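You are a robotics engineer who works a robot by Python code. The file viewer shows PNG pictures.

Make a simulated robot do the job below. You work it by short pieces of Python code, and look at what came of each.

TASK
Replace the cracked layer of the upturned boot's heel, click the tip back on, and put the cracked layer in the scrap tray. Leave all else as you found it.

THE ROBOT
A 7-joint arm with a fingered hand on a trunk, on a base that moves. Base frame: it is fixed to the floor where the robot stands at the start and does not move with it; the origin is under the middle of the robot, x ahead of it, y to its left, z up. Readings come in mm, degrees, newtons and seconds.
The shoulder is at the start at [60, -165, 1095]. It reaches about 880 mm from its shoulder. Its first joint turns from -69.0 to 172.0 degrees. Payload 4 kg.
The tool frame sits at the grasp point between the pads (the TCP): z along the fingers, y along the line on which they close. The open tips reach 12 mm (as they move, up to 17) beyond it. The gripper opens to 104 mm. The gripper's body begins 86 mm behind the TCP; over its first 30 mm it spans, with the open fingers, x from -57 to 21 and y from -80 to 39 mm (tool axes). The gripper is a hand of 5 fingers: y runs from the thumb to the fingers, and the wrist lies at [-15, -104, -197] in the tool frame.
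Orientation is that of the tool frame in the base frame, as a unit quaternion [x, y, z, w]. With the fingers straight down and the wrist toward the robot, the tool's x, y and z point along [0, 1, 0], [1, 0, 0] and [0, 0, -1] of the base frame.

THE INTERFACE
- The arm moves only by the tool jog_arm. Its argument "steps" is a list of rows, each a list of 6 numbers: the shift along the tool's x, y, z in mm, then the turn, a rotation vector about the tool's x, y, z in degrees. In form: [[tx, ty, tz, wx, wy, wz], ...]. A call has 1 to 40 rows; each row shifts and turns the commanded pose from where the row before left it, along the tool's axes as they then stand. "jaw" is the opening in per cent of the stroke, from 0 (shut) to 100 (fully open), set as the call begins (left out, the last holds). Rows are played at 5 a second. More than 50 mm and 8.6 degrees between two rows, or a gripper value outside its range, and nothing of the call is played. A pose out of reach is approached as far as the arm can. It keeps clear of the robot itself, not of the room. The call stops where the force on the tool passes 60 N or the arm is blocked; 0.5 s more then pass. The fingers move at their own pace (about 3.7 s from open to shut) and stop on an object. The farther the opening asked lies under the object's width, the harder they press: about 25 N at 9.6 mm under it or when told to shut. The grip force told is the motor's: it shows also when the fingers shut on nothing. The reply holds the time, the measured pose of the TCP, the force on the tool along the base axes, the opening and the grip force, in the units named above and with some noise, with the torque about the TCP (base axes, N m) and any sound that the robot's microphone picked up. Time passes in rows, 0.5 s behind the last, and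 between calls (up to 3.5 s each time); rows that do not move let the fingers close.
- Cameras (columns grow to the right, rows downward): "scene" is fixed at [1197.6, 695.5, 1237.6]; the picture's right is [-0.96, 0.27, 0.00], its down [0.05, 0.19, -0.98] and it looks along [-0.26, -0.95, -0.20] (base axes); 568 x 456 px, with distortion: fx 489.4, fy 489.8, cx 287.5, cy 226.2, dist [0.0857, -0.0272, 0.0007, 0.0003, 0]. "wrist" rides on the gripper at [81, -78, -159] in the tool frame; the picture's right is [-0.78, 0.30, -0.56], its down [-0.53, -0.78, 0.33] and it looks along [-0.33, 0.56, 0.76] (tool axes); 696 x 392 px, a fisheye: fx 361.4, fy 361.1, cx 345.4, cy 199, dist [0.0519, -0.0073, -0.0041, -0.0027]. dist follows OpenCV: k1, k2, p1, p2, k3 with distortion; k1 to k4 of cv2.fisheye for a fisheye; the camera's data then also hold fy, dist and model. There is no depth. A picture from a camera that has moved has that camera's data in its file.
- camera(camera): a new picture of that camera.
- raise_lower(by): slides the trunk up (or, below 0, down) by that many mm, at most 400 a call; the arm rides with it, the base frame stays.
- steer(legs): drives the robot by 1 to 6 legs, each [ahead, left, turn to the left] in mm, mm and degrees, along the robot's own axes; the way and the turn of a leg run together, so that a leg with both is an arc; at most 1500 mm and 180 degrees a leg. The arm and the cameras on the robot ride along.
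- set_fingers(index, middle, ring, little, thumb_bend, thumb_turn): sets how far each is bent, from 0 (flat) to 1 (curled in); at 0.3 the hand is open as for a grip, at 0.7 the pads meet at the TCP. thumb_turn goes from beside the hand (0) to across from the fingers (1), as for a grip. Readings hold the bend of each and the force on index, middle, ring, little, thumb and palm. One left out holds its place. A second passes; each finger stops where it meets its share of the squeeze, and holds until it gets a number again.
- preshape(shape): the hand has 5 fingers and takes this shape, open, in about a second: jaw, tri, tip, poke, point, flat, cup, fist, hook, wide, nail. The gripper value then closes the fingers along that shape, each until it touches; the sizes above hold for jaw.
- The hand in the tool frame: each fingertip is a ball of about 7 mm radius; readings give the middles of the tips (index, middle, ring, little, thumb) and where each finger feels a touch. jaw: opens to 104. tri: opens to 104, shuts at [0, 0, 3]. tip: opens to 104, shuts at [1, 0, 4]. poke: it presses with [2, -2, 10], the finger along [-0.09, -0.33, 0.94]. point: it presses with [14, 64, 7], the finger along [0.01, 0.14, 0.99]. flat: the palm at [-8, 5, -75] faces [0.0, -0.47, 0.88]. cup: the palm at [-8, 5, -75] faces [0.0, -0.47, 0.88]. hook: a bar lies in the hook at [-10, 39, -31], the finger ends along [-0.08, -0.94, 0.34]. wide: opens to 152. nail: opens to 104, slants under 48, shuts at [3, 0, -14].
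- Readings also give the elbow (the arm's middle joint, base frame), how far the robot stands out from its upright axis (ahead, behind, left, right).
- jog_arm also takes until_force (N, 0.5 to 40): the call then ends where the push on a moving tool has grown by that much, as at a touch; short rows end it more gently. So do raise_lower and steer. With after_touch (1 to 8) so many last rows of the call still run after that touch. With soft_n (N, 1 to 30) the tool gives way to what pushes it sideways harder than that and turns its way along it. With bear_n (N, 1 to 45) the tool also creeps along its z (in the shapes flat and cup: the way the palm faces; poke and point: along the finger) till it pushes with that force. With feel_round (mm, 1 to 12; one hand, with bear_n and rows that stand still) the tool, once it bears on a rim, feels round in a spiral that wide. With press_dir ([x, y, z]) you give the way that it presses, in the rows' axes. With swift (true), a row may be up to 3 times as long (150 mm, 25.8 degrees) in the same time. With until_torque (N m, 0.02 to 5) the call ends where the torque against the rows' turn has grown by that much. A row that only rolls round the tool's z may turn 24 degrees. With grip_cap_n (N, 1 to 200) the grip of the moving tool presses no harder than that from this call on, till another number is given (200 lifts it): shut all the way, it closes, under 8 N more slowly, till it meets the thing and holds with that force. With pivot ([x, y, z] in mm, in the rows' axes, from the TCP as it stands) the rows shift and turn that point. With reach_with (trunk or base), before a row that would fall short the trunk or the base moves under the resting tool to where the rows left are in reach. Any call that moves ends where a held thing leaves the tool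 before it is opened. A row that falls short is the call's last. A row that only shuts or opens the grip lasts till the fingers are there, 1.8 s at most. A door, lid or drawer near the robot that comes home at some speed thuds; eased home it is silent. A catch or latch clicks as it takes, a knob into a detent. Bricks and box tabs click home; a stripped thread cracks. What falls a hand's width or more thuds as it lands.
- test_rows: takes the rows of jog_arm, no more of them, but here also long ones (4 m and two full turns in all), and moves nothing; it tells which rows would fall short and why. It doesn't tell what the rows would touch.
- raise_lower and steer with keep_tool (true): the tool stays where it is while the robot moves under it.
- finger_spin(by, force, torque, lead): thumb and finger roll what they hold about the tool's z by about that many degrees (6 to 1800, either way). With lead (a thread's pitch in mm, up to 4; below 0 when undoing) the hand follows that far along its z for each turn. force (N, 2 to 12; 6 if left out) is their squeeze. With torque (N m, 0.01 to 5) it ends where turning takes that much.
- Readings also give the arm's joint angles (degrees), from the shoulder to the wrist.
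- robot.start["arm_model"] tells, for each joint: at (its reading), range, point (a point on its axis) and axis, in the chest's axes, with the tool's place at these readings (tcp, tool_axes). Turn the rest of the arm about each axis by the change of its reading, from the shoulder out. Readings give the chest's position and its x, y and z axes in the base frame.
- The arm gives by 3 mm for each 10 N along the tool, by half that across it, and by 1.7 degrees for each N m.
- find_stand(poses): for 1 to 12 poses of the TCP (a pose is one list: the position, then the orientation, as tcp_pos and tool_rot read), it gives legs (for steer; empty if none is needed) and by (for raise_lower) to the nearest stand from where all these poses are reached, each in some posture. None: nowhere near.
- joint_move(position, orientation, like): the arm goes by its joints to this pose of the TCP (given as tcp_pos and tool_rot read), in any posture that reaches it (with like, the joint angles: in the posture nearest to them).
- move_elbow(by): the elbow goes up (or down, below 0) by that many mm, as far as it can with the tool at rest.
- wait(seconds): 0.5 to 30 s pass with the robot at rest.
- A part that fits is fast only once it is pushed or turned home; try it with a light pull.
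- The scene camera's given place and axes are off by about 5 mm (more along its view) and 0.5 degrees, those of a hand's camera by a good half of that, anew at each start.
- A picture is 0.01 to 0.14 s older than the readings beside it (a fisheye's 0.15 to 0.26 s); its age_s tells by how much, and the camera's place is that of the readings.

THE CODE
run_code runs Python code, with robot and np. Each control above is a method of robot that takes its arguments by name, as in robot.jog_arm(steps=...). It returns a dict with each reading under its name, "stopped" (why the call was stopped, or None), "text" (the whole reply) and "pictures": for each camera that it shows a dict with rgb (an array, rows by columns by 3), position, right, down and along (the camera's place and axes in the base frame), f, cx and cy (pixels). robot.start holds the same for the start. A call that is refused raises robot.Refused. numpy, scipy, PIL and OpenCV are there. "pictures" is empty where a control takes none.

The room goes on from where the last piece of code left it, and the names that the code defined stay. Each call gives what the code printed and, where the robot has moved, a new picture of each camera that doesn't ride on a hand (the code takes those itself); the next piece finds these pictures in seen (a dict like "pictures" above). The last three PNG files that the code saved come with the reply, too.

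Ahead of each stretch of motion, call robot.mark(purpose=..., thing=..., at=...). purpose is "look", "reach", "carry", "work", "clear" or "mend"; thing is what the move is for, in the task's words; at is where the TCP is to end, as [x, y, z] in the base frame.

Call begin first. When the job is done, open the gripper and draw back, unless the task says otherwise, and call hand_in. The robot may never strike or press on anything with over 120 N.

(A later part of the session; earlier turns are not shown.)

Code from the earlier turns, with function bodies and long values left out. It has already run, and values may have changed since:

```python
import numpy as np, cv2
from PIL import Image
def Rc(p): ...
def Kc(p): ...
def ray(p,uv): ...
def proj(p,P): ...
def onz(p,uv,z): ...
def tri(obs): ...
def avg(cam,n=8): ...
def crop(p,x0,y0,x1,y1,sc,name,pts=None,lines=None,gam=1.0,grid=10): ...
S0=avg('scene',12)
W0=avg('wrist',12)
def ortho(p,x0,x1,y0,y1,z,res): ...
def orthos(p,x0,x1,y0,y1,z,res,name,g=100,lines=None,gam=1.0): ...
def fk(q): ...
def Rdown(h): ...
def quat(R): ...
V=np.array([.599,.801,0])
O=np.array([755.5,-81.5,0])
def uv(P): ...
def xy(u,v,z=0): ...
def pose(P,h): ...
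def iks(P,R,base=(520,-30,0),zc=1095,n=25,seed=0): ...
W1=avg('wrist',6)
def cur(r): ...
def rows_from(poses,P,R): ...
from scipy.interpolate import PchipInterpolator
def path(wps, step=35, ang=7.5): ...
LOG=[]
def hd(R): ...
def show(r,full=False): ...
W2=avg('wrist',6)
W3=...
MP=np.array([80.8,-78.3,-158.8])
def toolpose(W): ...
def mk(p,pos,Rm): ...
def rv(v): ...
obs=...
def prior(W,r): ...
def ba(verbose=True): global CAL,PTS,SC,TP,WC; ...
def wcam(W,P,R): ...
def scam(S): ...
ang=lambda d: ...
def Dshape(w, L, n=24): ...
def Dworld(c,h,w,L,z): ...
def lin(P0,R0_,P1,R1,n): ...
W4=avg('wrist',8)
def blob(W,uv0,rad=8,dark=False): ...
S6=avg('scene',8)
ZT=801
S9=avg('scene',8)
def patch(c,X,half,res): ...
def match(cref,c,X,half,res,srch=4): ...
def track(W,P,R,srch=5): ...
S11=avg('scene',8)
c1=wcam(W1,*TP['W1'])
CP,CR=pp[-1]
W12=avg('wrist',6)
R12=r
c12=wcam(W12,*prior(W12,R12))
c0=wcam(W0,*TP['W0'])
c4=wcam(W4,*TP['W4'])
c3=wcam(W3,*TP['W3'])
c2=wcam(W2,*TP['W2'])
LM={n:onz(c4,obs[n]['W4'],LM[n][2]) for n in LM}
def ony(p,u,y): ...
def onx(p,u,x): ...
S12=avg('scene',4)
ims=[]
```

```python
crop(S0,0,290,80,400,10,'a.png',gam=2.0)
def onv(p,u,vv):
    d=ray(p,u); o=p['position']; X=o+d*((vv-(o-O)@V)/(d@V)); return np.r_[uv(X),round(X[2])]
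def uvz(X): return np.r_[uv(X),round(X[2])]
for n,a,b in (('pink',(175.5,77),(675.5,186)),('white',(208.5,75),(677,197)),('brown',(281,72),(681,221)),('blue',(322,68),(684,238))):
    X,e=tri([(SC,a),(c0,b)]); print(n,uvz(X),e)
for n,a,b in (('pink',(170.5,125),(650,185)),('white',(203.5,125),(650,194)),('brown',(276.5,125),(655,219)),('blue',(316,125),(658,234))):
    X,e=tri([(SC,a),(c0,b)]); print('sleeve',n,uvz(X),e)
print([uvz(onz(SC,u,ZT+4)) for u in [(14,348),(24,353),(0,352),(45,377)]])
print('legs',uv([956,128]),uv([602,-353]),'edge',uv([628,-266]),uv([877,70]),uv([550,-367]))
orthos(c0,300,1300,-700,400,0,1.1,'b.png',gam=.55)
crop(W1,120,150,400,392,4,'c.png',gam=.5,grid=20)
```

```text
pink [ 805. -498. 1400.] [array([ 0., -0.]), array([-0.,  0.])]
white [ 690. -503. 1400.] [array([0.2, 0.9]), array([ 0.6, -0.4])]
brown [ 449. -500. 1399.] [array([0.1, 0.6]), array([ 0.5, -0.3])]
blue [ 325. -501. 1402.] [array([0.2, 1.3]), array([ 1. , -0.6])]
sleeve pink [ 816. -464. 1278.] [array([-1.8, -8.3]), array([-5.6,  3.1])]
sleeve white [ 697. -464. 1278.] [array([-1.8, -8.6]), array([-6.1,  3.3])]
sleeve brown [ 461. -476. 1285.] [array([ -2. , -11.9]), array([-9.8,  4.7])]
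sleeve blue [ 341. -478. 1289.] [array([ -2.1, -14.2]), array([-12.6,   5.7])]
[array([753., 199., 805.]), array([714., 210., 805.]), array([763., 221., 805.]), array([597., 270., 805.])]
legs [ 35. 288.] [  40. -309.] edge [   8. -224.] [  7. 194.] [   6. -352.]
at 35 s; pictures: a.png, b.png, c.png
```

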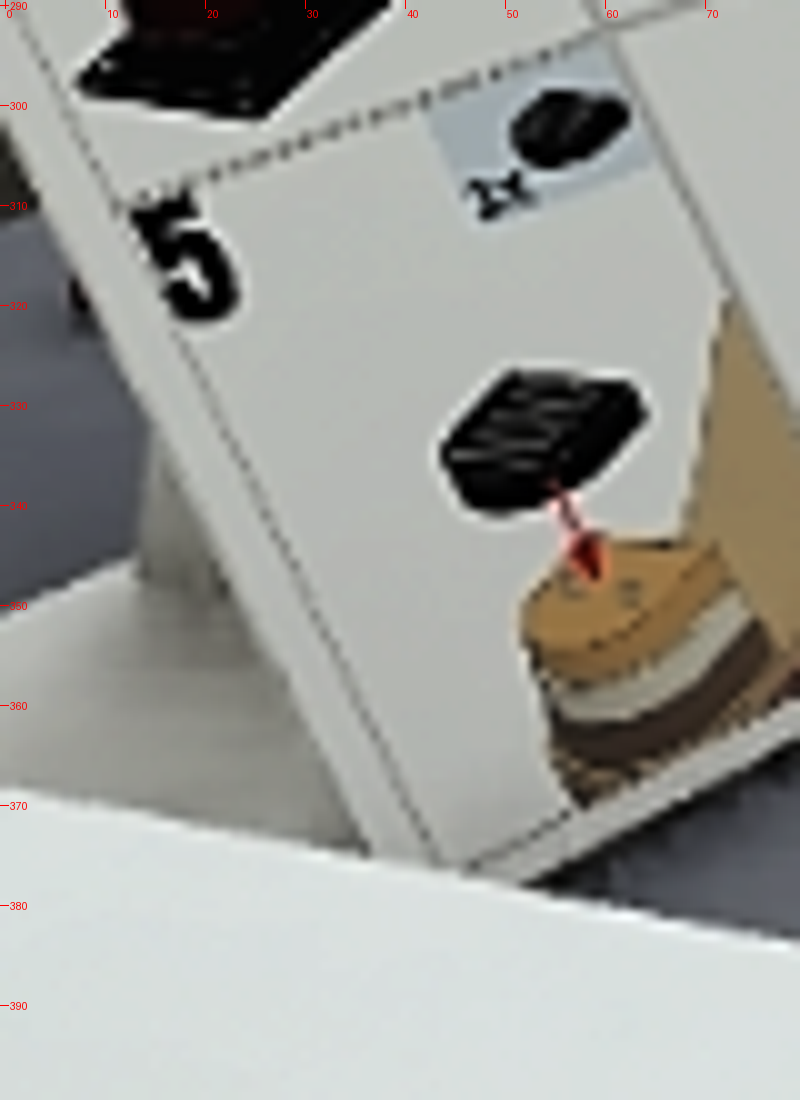

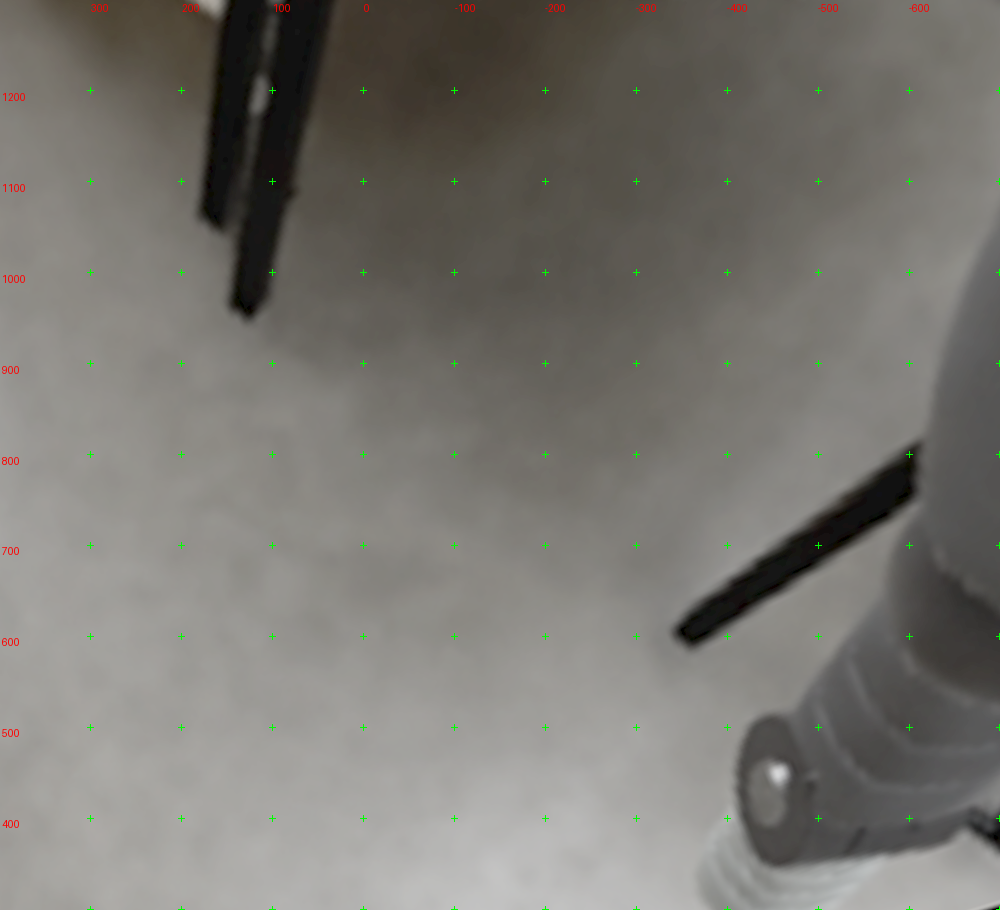

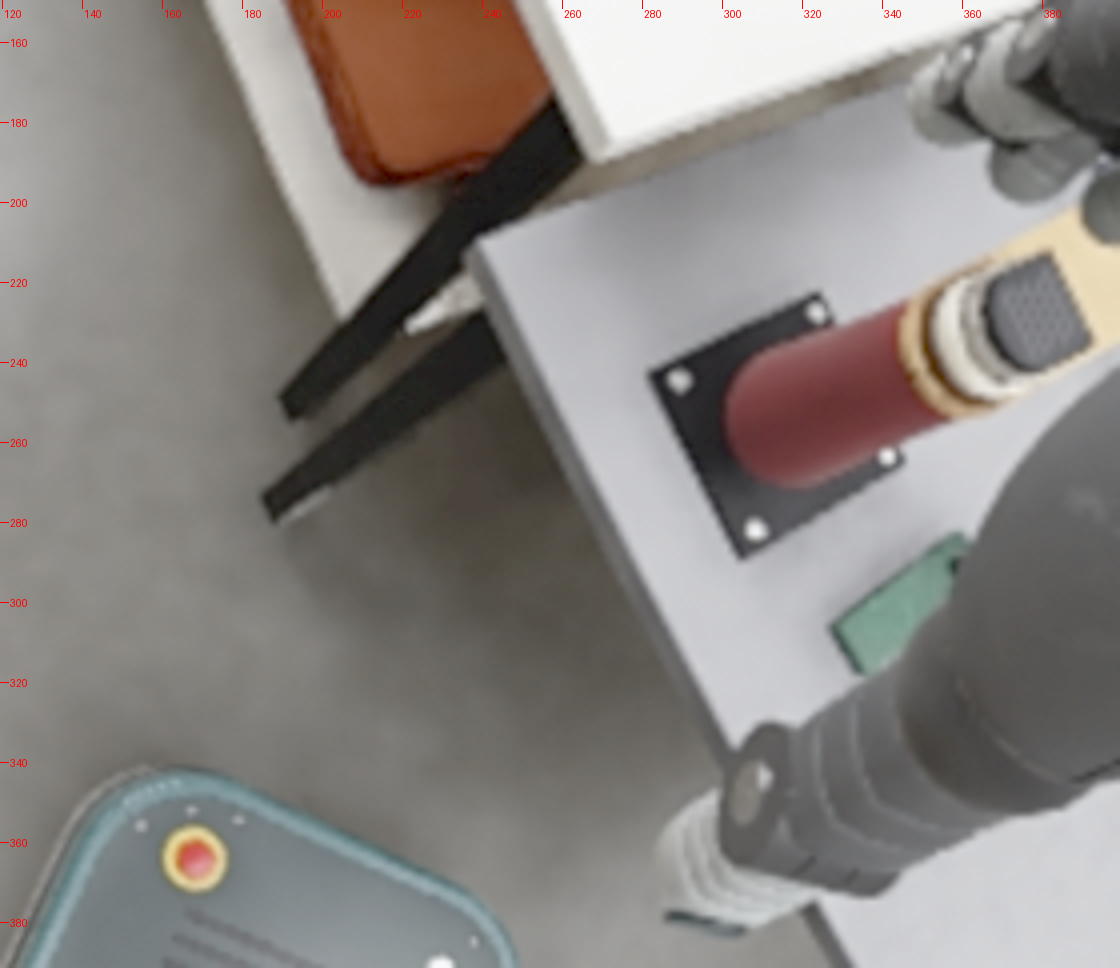

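```python
def Rt(h,a): return Rdown(h)@rv([-a,0,0])
def path5(wps,step=35,ang=7.5):
    w=np.array(wps,float); ln=lambda s: np.maximum(np.linalg.norm(np.diff(s[:,:3],axis=0),axis=1)/step,np.linalg.norm(np.diff(s[:,3:],axis=0),axis=1)/ang)
    t=np.r_[0,np.cumsum(ln(w))]; s=PchipInterpolator(t,w)(np.linspace(0,t[-1],600)); c=np.r_[0,np.cumsum(ln(s))]
    n=max(1,int(np.ceil(c[-1]-1e-6))); o=np.array([np.interp(np.linspace(0,c[-1],n+1)[1:],c,s[:,k]) for k in range(5)]).T
    return [(q[:3],Rt(q[3],q[4])) for q in o]
def go(pp,**kw):
    global CP,CR
    rows=rows_from(pp,CP,CR); t=robot.test_rows(steps=rows)['text']; assert t.startswith('every row'),t
    r=robot.jog_arm(steps=rows,**kw); show(r); print('   elbow uv',uvz(r['elbow']))
    if r['stopped']: CP,CR=cur(r)
    else: CP,CR=pp[-1]
    return r
robot.mark(purpose='carry',thing='cracked layer',at=xy(898,-195,828).tolist())
pp=path5([[*CP,-12,0],[*xy(535,-260,890),-22,10],[*xy(630,-315,890),-31,22]],step=38)
r=go(pp)
W13=avg('wrist',6); R13=r; S13=avg('scene',4)
c13=wcam(W13,*prior(W13,r))
crop(W13,0,0,696,392,2,'w.png',grid=50)
orthos(c13,1000,1550,-950,-450,ZT+12,0.6,'a.png',g=50)
```

```text
t 36.7 P [1072.9 -712.9  894.2] h -30.9 z [ 0.317 -0.193 -0.929] F [-0.5, 0.3, -0.4] T [-0.04, 0.01, 0.01] w 40.1 g 13.8 ff [7.5, 6.1, 0.0, 0.0, 13.2, 0.0] q [74.0, 81.9, -80.7, 65.4, 63.6, -27.5, 31.4] stop None
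   >> touch: [[6.7, 23.7, 3.7], [-6.2, 21.8, 3.5], -, -, [1.2, -24.0, 2.9]]
   >> joints allow a turn about the tool's z of: [100.0, 0.0]
   elbow uv [ 154. -436. 1079.]
at 37 s; pictures: scene, w.png, a.png
```

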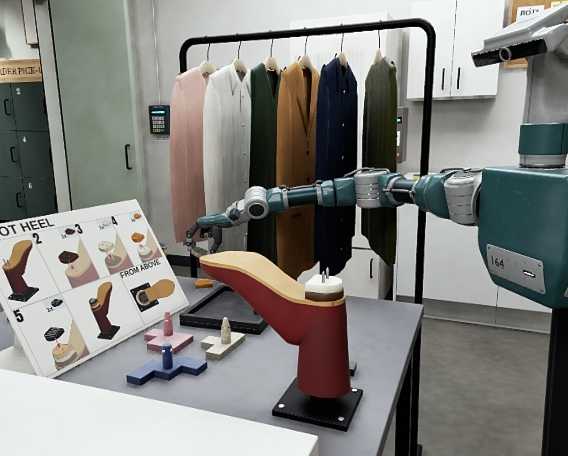

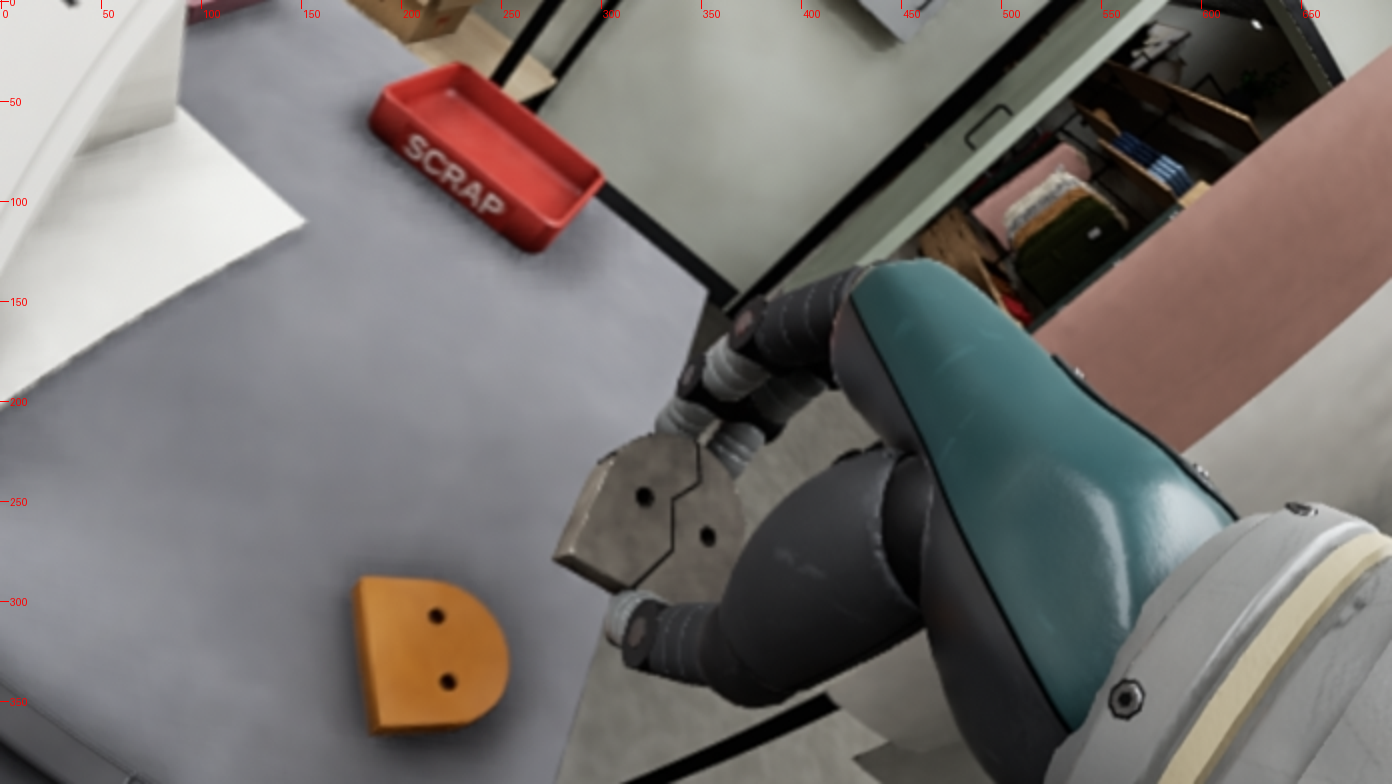

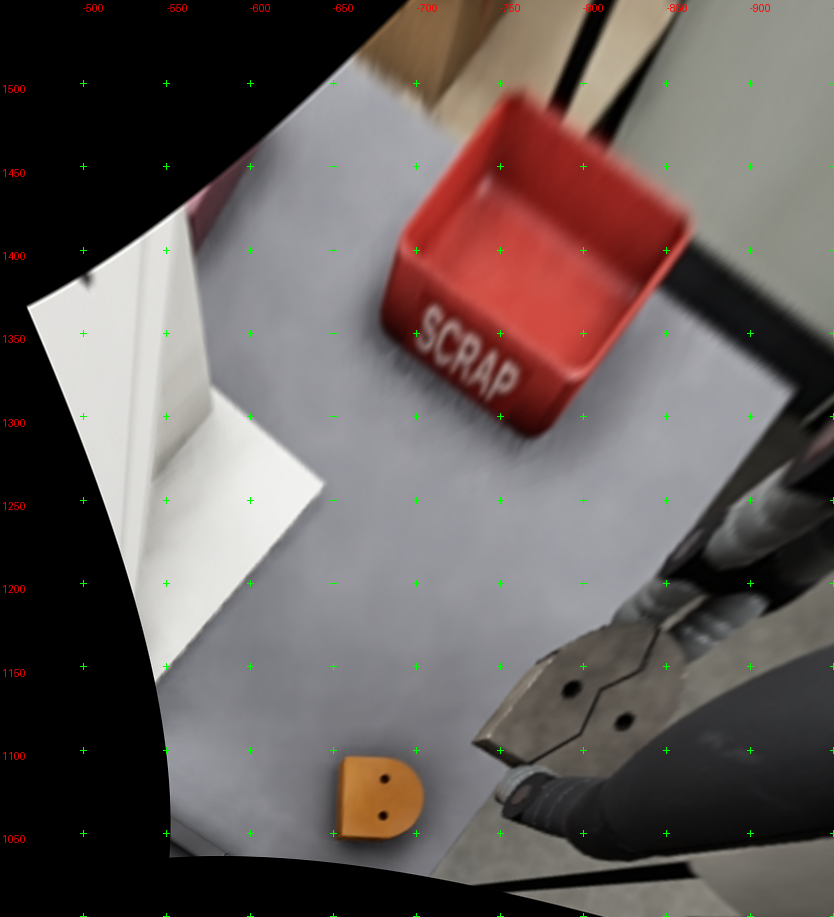

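```python
S13b=avg('scene',6)
ims=[]
for S in (S0,S12,S13,S13b):
    crop(S,305,10,420,300,4,'/tmp/t.png',gam=.7,grid=20); ims.append(np.array(Image.open('/tmp/t.png')))
Image.fromarray(np.hstack(ims)).save('a.png')
ims=[]
for S in (S0,S13b):
    crop(S,350,15,410,105,12,'/tmp/t.png',gam=.7,grid=10); ims.append(np.array(Image.open('/tmp/t.png')))
Image.fromarray(np.hstack(ims)).save('b.png')
W13b=avg('wrist',6); print(toolpose(W13b)[0],toolpose(W13)[0],CP)
```

```text
[1073.47756297 -712.73131215  894.08634612] [1073.5615558  -712.70282804  894.01759997] [1071.445 -711.185  890.   ]
at 37 s; pictures: a.png, t.png, b.png
```

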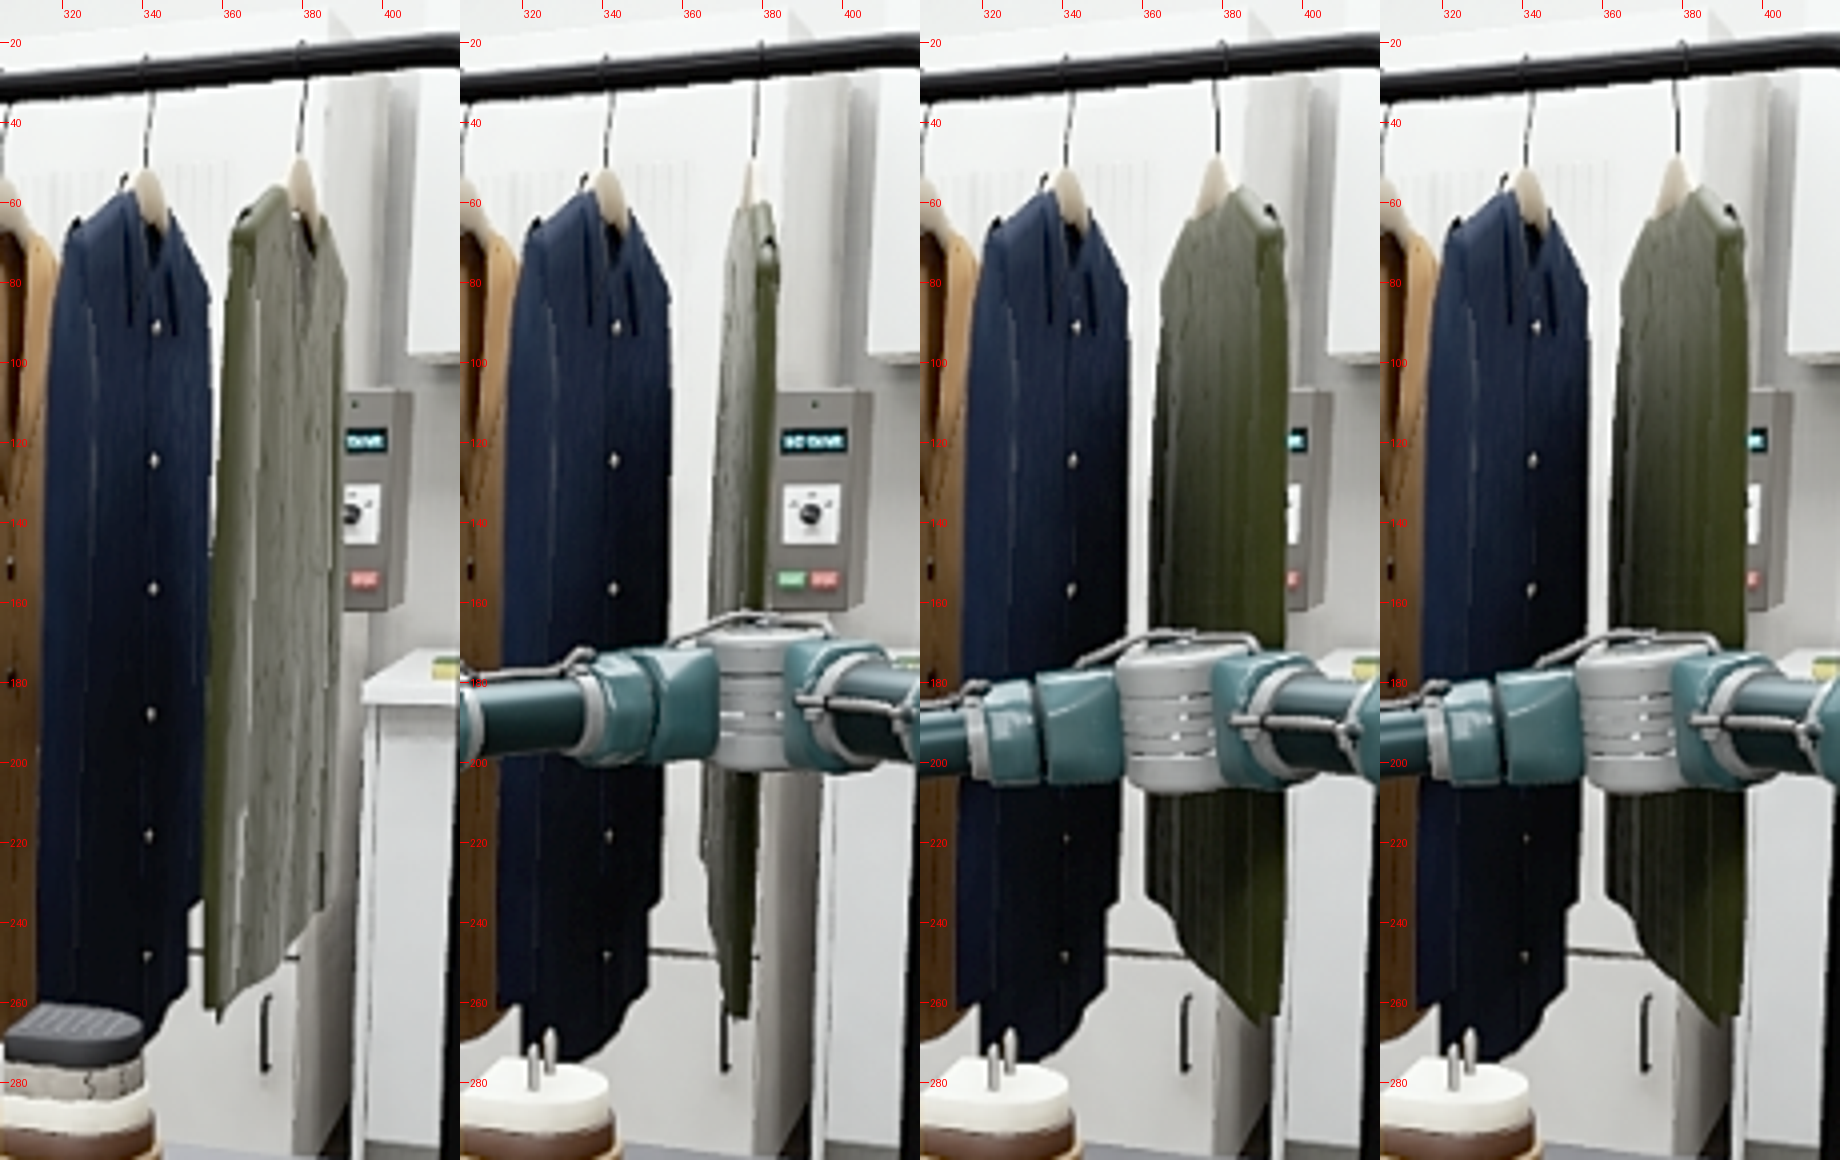

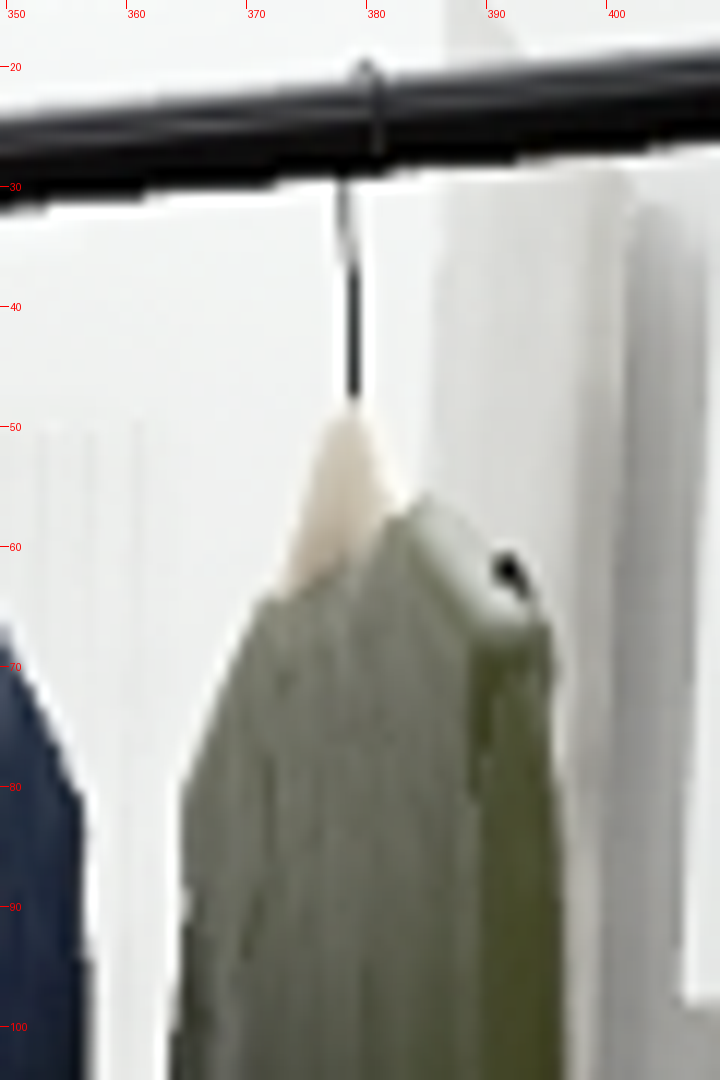

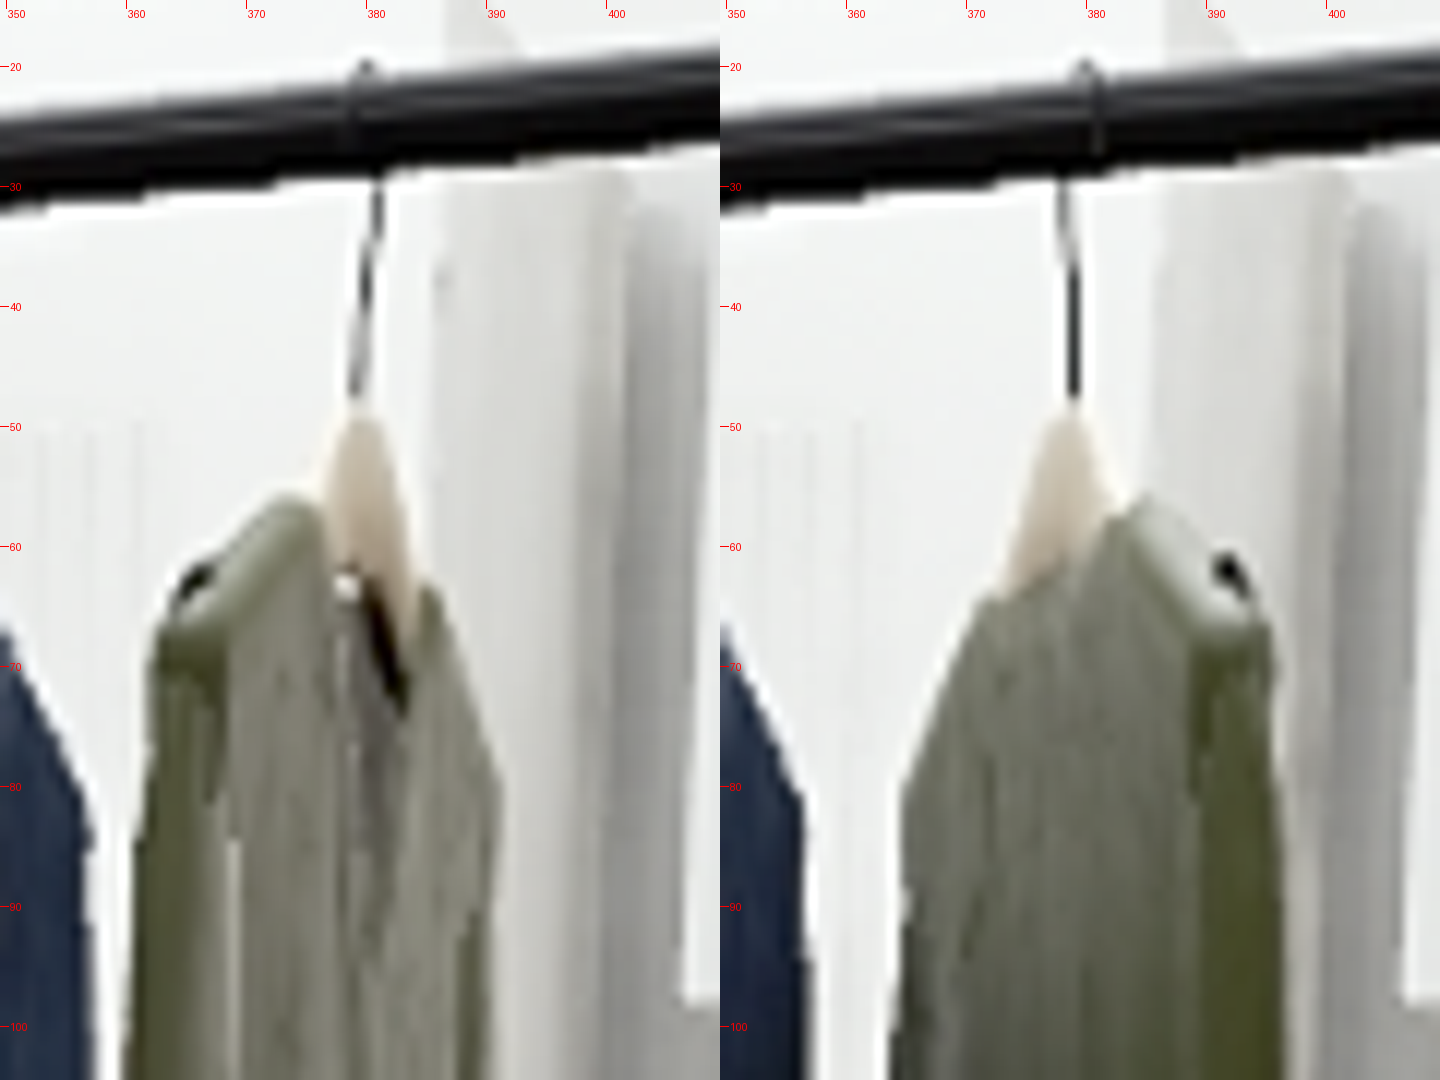

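```python
crop(W13,170,20,320,140,9,'a.png')
for n,a,b in (('FR',(277,114.5),(509.5,146.5)),('BR',(303.5,89),(524,124)),('P',(245,103.5),(490,130))):
    X,e=tri([(c13,a),(c12,b)]); print(n,uvz(X),e)
for z in (825,830): print(z,[uvz(X).tolist() for X in onz(c13,[(277,114.5),(303.5,89),(230.5,29.5),(189,44.5)],z)])
print('bottom',[uvz(X).tolist() for X in onz(c13,[(268,128),(182,63)],ZT)])
print('strut',[uvz(X).tolist() for X in onz(c13,[(87,60),(37,77),(153,110)],ZT+4)])
print('spare',onz(c13,[(218,308),(223.7,340.5)],ZT+12).round(1))
def elbow_out(sh,P,R):
    w=P+R@[-15,-104,-197]; d=w-sh; L=np.linalg.norm(d); e=d/L
    a=(341**2-321**2+L*L)/(2*L); h=np.sqrt(max(341**2-a*a,0)); s=np.cross(e,[0,0,1]); s/=np.linalg.norm(s)
    return sh+a*e+h*s,L
def shoulder(r):
    x,y,th=r['robot x, y, heading']; return np.array([x,y,r['chest position'][2]])+rv([0,0,th])@[59,-165,0]
def chk(pp,sh,every=1):
    for P,R in pp[::every]:
        e,L=elbow_out(sh,P,R); print('tcp',uvz(P),'elbow',uvz(e),'L %d'%L,'wrist',uvz(P+R@[-15,-104,-197]),'cam',uvz(P+R@MP))
print(uvz(shoulder(R13))); chk([(CP,CR),(xy(692,-312,890),CR)],shoulder(R13))
chk([(xy(890,-190,z),Rt(-31,a)) for z,a in ((880,22),(825,22),(825,18),(825,26))],xy(97,-164,1095))
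```

```text
FR [ 859. -235.  823.] [array([-0.2,  0.5]), array([ 0.3, -0.3])]
BR [ 986. -238.  817.] [array([-0.1,  0.2]), array([ 0.1, -0.1])]
P [ 858. -198.  809.] [array([-0.1,  0.3]), array([ 0.1, -0.2])]
825 [[856.0, -235.0, 825.0], [966.0, -238.0, 825.0], [970.0, -104.0, 825.0], [857.0, -106.0, 825.0]]
830 [[846.0, -235.0, 830.0], [953.0, -238.0, 830.0], [958.0, -108.0, 830.0], [848.0, -109.0, 830.0]]
bottom [[861.0, -236.0, 801.0], [857.0, -109.0, 801.0]]
strut [[747.0, -61.0, 805.0], [689.0, -57.0, 805.0], [752.0, -145.0, 805.0]]
spare [[1082.7 -680.6  813. ]
 [1060.9 -679.6  813. ]]
[ -96. -207. 1095.]
tcp [ 630. -315.  890.] elbow [ 155. -435. 1063.] L 578 wrist [ 462. -347. 1034.] cam [ 491. -248. 1008.]
tcp [ 692. -312.  890.] elbow [ 205. -363. 1063.] L 638 wrist [ 524. -344. 1034.] cam [ 553. -245. 1008.]
tcp [ 890. -190.  880.] elbow [ 411. -292. 1058.] L 632 wrist [ 722. -222. 1024.] cam [ 751. -123.  998.]
tcp [ 890. -190.  825.] elbow [ 412. -277. 1030.] L 640 wrist [ 722. -222.  969.] cam [ 751. -123.  943.]
tcp [ 890. -190.  825.] elbow [ 419. -260. 1036.] L 648 wrist [ 733. -221.  980.] cam [ 759. -122.  952.]
tcp [ 890. -190.  825.] elbow [ 406. -290. 1023.] L 633 wrist [ 713. -223.  956.] cam [ 743. -124.  933.]
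at 37 s; pictures: a.png
```

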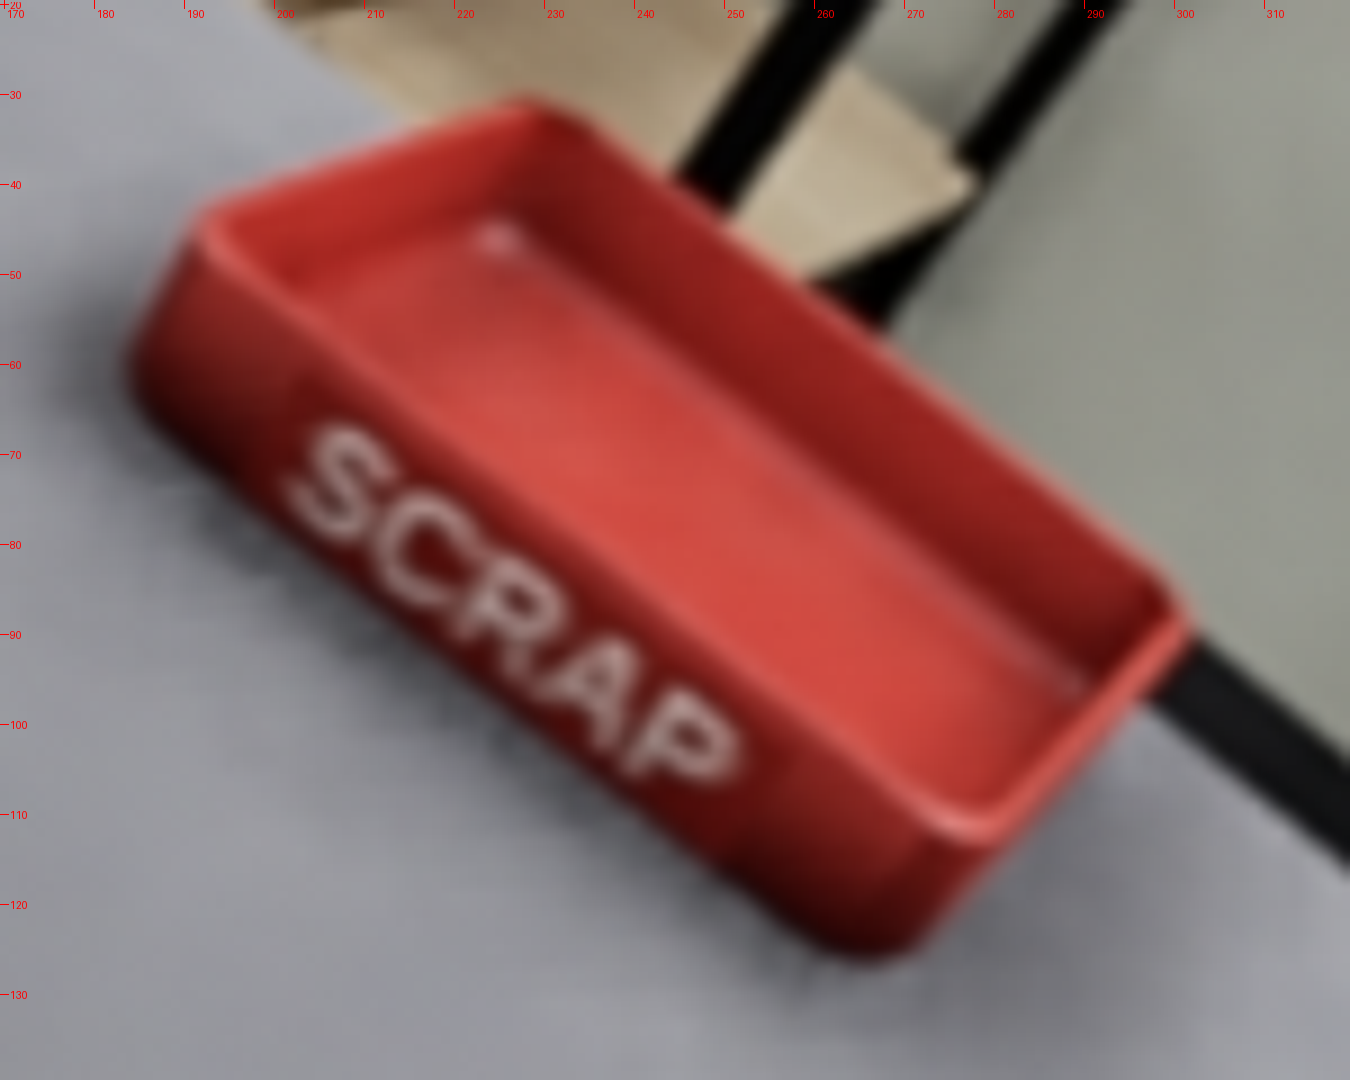

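```python
print([onx(SC,u,x).round() for u,x in [((483,169),590),((566,175),590),((492,282),551),((555,307),551)]])
for n,a,b in (('plate BL',(545,291),(19.5,35)),):
    print(n,tri([(SC,a),(c2,b)]))
crop(W2,0,0,100,100,8,'a.png',gam=.6)
crop(S13b,468,150,568,330,6,'b.png',gam=.6)
for z in (940,1000,1100): print(z,onz(c2,[(47,0),(42,35),(25,62),(0,82)],z).round().tolist())
```

```text
[array([ 590., -119., 1161.]), array([ 590.,   71., 1165.]), array([ 551., -119.,  935.]), array([551.,  36., 939.])]
plate BL (array([593.09164527,  66.56443674, 987.22061436]), [array([ 5.4, -3.8]), array([1.3, 9.7])])
940 [[513.0, 152.0, 940.0], [560.0, 113.0, 940.0], [579.0, 75.0, 940.0], [580.0, 39.0, 940.0]]
1000 [[570.0, 116.0, 1000.0], [609.0, 84.0, 1000.0], [625.0, 53.0, 1000.0], [626.0, 22.0, 1000.0]]
1100 [[664.0, 57.0, 1100.0], [690.0, 35.0, 1100.0], [701.0, 14.0, 1100.0], [701.0, -6.0, 1100.0]]
at 37 s; pictures: a.png, b.png
```

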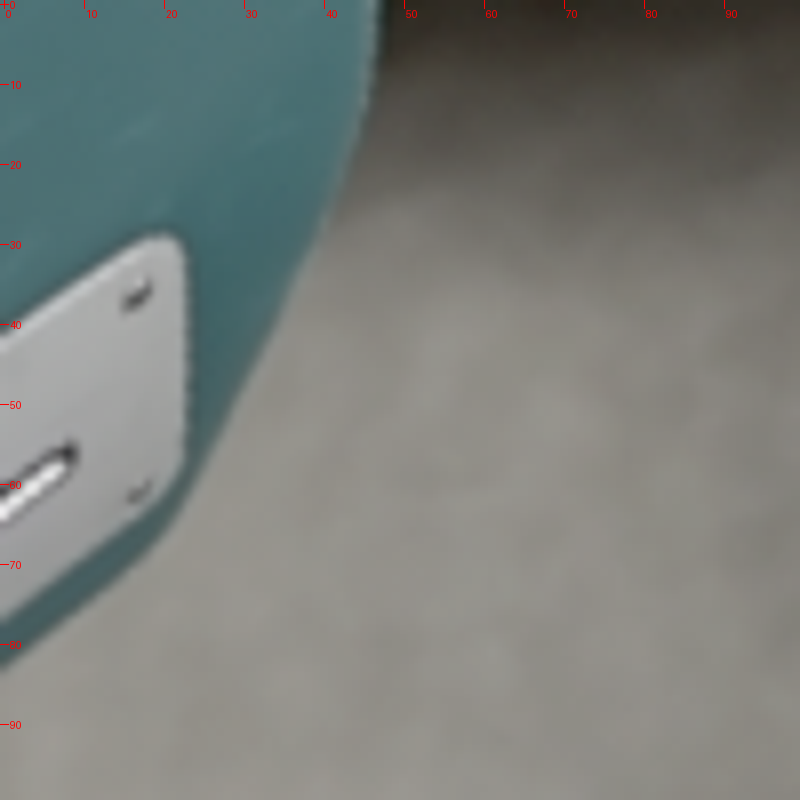

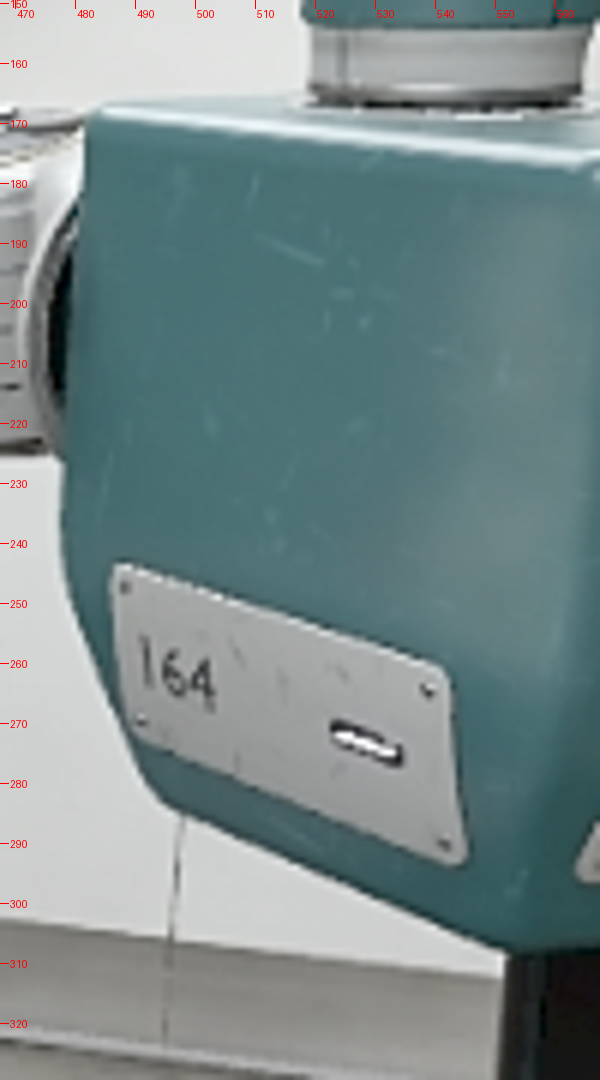

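```python
robot.mark(purpose='carry',thing='cracked layer',at=xy(915,-192,828).tolist())
pp=path5([[*CP,-31,22],[*xy(698,-312,886),-31,26]],step=36); chk(pp,shoulder(R13))
r=go(pp)
r=robot.steer(legs=[[71,22,-24.4]],keep_tool=True); show(r,True)
print(uv(r['robot x, y, heading']),uvz(shoulder(r)),uvz(r['elbow']),uvz(r['tcp_pos']))
```

```text
tcp [ 664. -314.  888.] elbow [ 178. -407. 1059.] L 607 wrist [ 492. -346. 1026.] cam [ 521. -247. 1001.]
tcp [ 698. -312.  886.] elbow [ 203. -367. 1055.] L 636 wrist [ 521. -345. 1017.] cam [ 551. -246.  994.]
t 37.9 P [1128.7 -751.7  888. ] h -30.7 z [ 0.374 -0.224 -0.9  ] F [0.7, 0.2, 0.1] T [-0.01, 0.01, 0.0] w 40.5 g 13.7 ff [6.7, 6.6, 0.0, 0.1, 13.2, 0.0] q [73.9, 67.6, -77.3, 39.2, 83.5, -20.7, 4.6] stop None
   >> touch: [[6.4, 23.0, 3.6], [-6.6, 23.8, 4.4], -, -, [-0.9, -23.7, 3.5]]
   >> joints allow a turn about the tool's z of: [0.0, 0.0]
   elbow uv [ 200. -368. 1060.]
time_s: 42.0
tcp_pos: [1124.8, -753.4, 888.4]
tool_rot: [0.848, 0.48, 0.11, 0.195]
wrist_force: [-0.3, -1.4, 0.4]
ft_torque: [-0.01, 0.01, 0.0]
width: 40.5
gripper_force: 13.8
shape: tri
bend: [0.54, 0.55, 1.0, 1.0, 0.55, 1.0]
finger forces: [7.1, 5.6, 0.0, 0.0, 12.6, 0.0]
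fingertips: [[9.4, 27.4, 3.5], [-8.7, 26.9, 4.2], [-24.5, -4.1, -66.3], [-37.3, -5.7, -70.2], [0.7, -29.3, 3.8]]
touch: [[7.2, 24.6, 3.9], [-7.0, 22.4, 3.9], -, -, [0.7, -23.9, 3.0]]
joint angles: [78.2, 43.8, -77.1, 40.6, 75.2, -23.6, 6.0]
elbow: [692.9, -497.6, 1046.8]
trunk travel left (down, up): [-590.0, 320.0]
robot x, y, heading: [566.3, -13.4, -24.7]
stands out: [859.0, 240.0, 240.0, 496.0]
chest position: [570.0, -19.9, 1094.8]
chest axes: [[0.9076, -0.4198, -0.0033], [0.4198, 0.9076, 0.0036], [0.0015, -0.0046, 1.0]]
[-192.  -59.] [-100. -208. 1095.] [ 199. -371. 1047.] [ 698. -317.  888.]
at 42 s; pictures: scene
```

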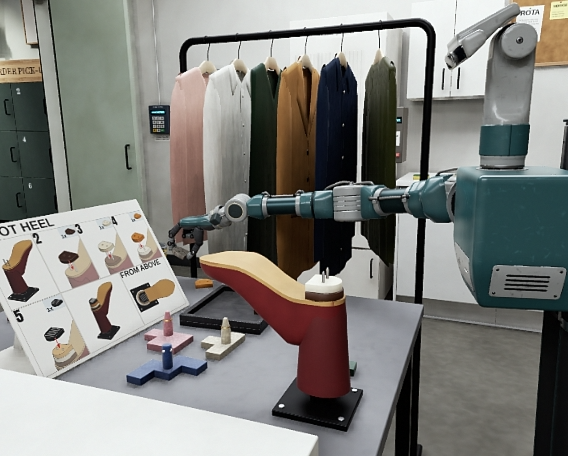

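```python
x,y,th=r['robot x, y, heading']; Rb=rv([0,0,th])
for u in [(540,330),(534,450)]:
    d=Rb.T@ray(SC,u); o=Rb.T@(SC['position']-[x,y,0]); print([(o+d*(yy-o[1])/d[1]).round().tolist() for yy in (-68,-40,0)])
r=robot.steer(legs=[[205,0,0]]); show(r)
print(r['robot x, y, heading'],uv(r['robot x, y, heading']),uvz(shoulder(r)),uvz(r['elbow']),uvz(r['tcp_pos']))
W14=avg('wrist',6); R14=r
CP,CR=prior(W14,r); c14=wcam(W14,CP,CR)
crop(W14,0,0,696,392,2,'w.png',grid=50,lines=[proj(c14,np.array([xy(u,v,824) for u,v in ((857,-237),(912,-237),(967,-237),(967,-170),(967,-105),(912,-105),(857,-105),(857,-170),(857,-237))]))])
```

```text
[[-52.0, -68.0, 855.0], [-42.0, -40.0, 866.0], [-28.0, 0.0, 882.0]]
[[-57.0, -68.0, 603.0], [-48.0, -40.0, 622.0], [-34.0, 0.0, 648.0]]
t 44.3 P [1313.6 -835.   887.4] h -30.8 z [ 0.373 -0.223 -0.901] F [0.8, -0.2, 0.4] T [-0.01, 0.02, -0.01] w 40.8 g 14.0 ff [6.4, 6.4, 0.0, 0.0, 12.8, 0.1] q [78.2, 43.7, -77.1, 40.6, 75.2, -23.6, 6.1] stop None
   >> touch: [[6.7, 22.5, 3.3], [-6.1, 21.9, 2.4], -, -, [-0.4, -24.3, 2.6]]
[751.7, -102.7, -24.8] [ 10. -19.] [ 102. -168. 1096.] [ 398. -330. 1045.] [ 898. -269.  887.]
at 44 s; pictures: scene, w.png
```

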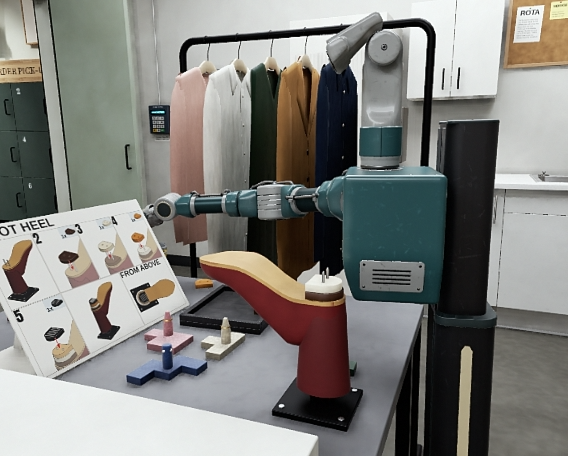

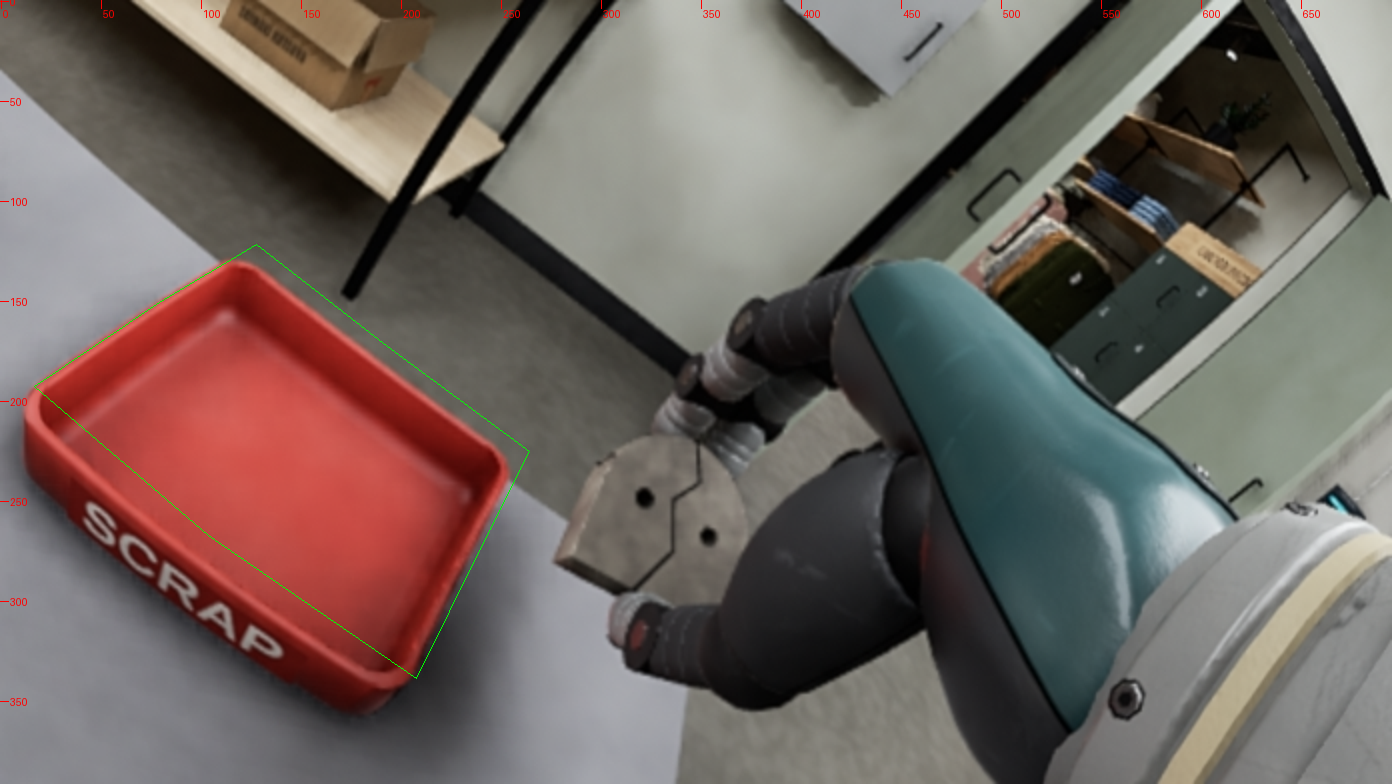

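```python
for n,a,b in (('FR',(277,112),(198,339)),('BR',(301.5,88),(254,231)),('BL',(228.5,30.3),(120,131)),('FL',(191,44),(16,199)),('P',(248.3,102.5),(134,321))):
    X,e=tri([(c13,a),(c14,b)]); print(n,uvz(X),e)
for z in (827,831): print(z,[uvz(X).tolist() for X in onz(c14,[(100,280),(187,178),(226,291),(65,159)],z)])
CR=Rt(-30.8,25.8); print(cur(R14)[1]-CR)
TT=xy(911,-190,831)
pp=path5([[*CP,-30.8,25.8],[*xy(909,-205,884),-30.8,25.8],[*xy(911,-190,862),-30.8,25.8]],step=28)
chk(pp+[(TT,CR)],shoulder(R14))
print(robot.test_rows(steps=rows_from(pp+[(TT,CR)],CP,CR))['text'])
```

```text
FR [ 851. -233.  829.] [array([-0.9, -0.4]), array([2. , 0.6])]
BR [ 949. -233.  830.] [array([-1.5, -0.5]), array([2.9, 0.7])]
BL [ 943. -112.  833.] [array([0.6, 0.8]), array([-1.2, -1.4])]
FL [ 850. -111.  830.] [array([0.3, 0.5]), array([-0.8, -0.9])]
P [ 844. -201.  820.] [array([-1.3, -0.8]), array([3. , 1.4])]
827 [[848.0, -174.0, 827.0], [955.0, -170.0, 827.0], [891.0, -234.0, 827.0], [897.0, -106.0, 827.0]]
831 [[846.0, -174.0, 831.0], [950.0, -171.0, 831.0], [887.0, -233.0, 831.0], [893.0, -109.0, 831.0]]
[[-0.00032251  0.00055347 -0.0007044 ]
 [ 0.00019205  0.00029407  0.00013223]
 [-0.00045547 -0.00067293 -0.00032488]]
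tcp [ 902. -247.  887.] elbow [ 408. -312. 1057.] L 638 wrist [ 726. -281. 1020.] cam [ 755. -181.  996.]
tcp [ 906. -224.  886.] elbow [ 414. -300. 1056.] L 638 wrist [ 730. -258. 1018.] cam [ 759. -158.  995.]
tcp [ 910. -201.  882.] elbow [ 419. -287. 1054.] L 639 wrist [ 733. -235. 1014.] cam [ 763. -136.  991.]
tcp [ 911. -190.  862.] elbow [ 421. -275. 1043.] L 643 wrist [ 735. -224.  994.] cam [ 764. -124.  971.]
tcp [ 911. -190.  831.] elbow [ 422. -262. 1028.] L 648 wrist [ 735. -224.  963.] cam [ 764. -124.  940.]
every row is in reach
fingertips at the last pose, as now bent (base frame): [[1398.0, -785.0, 840.0], [1388.0, -799.0, 840.0], [1330.0, -783.0, 889.0], [1320.0, -792.0, 892.0], [1349.0, -766.0, 816.0]]
at 44 s; pictures: scene
```

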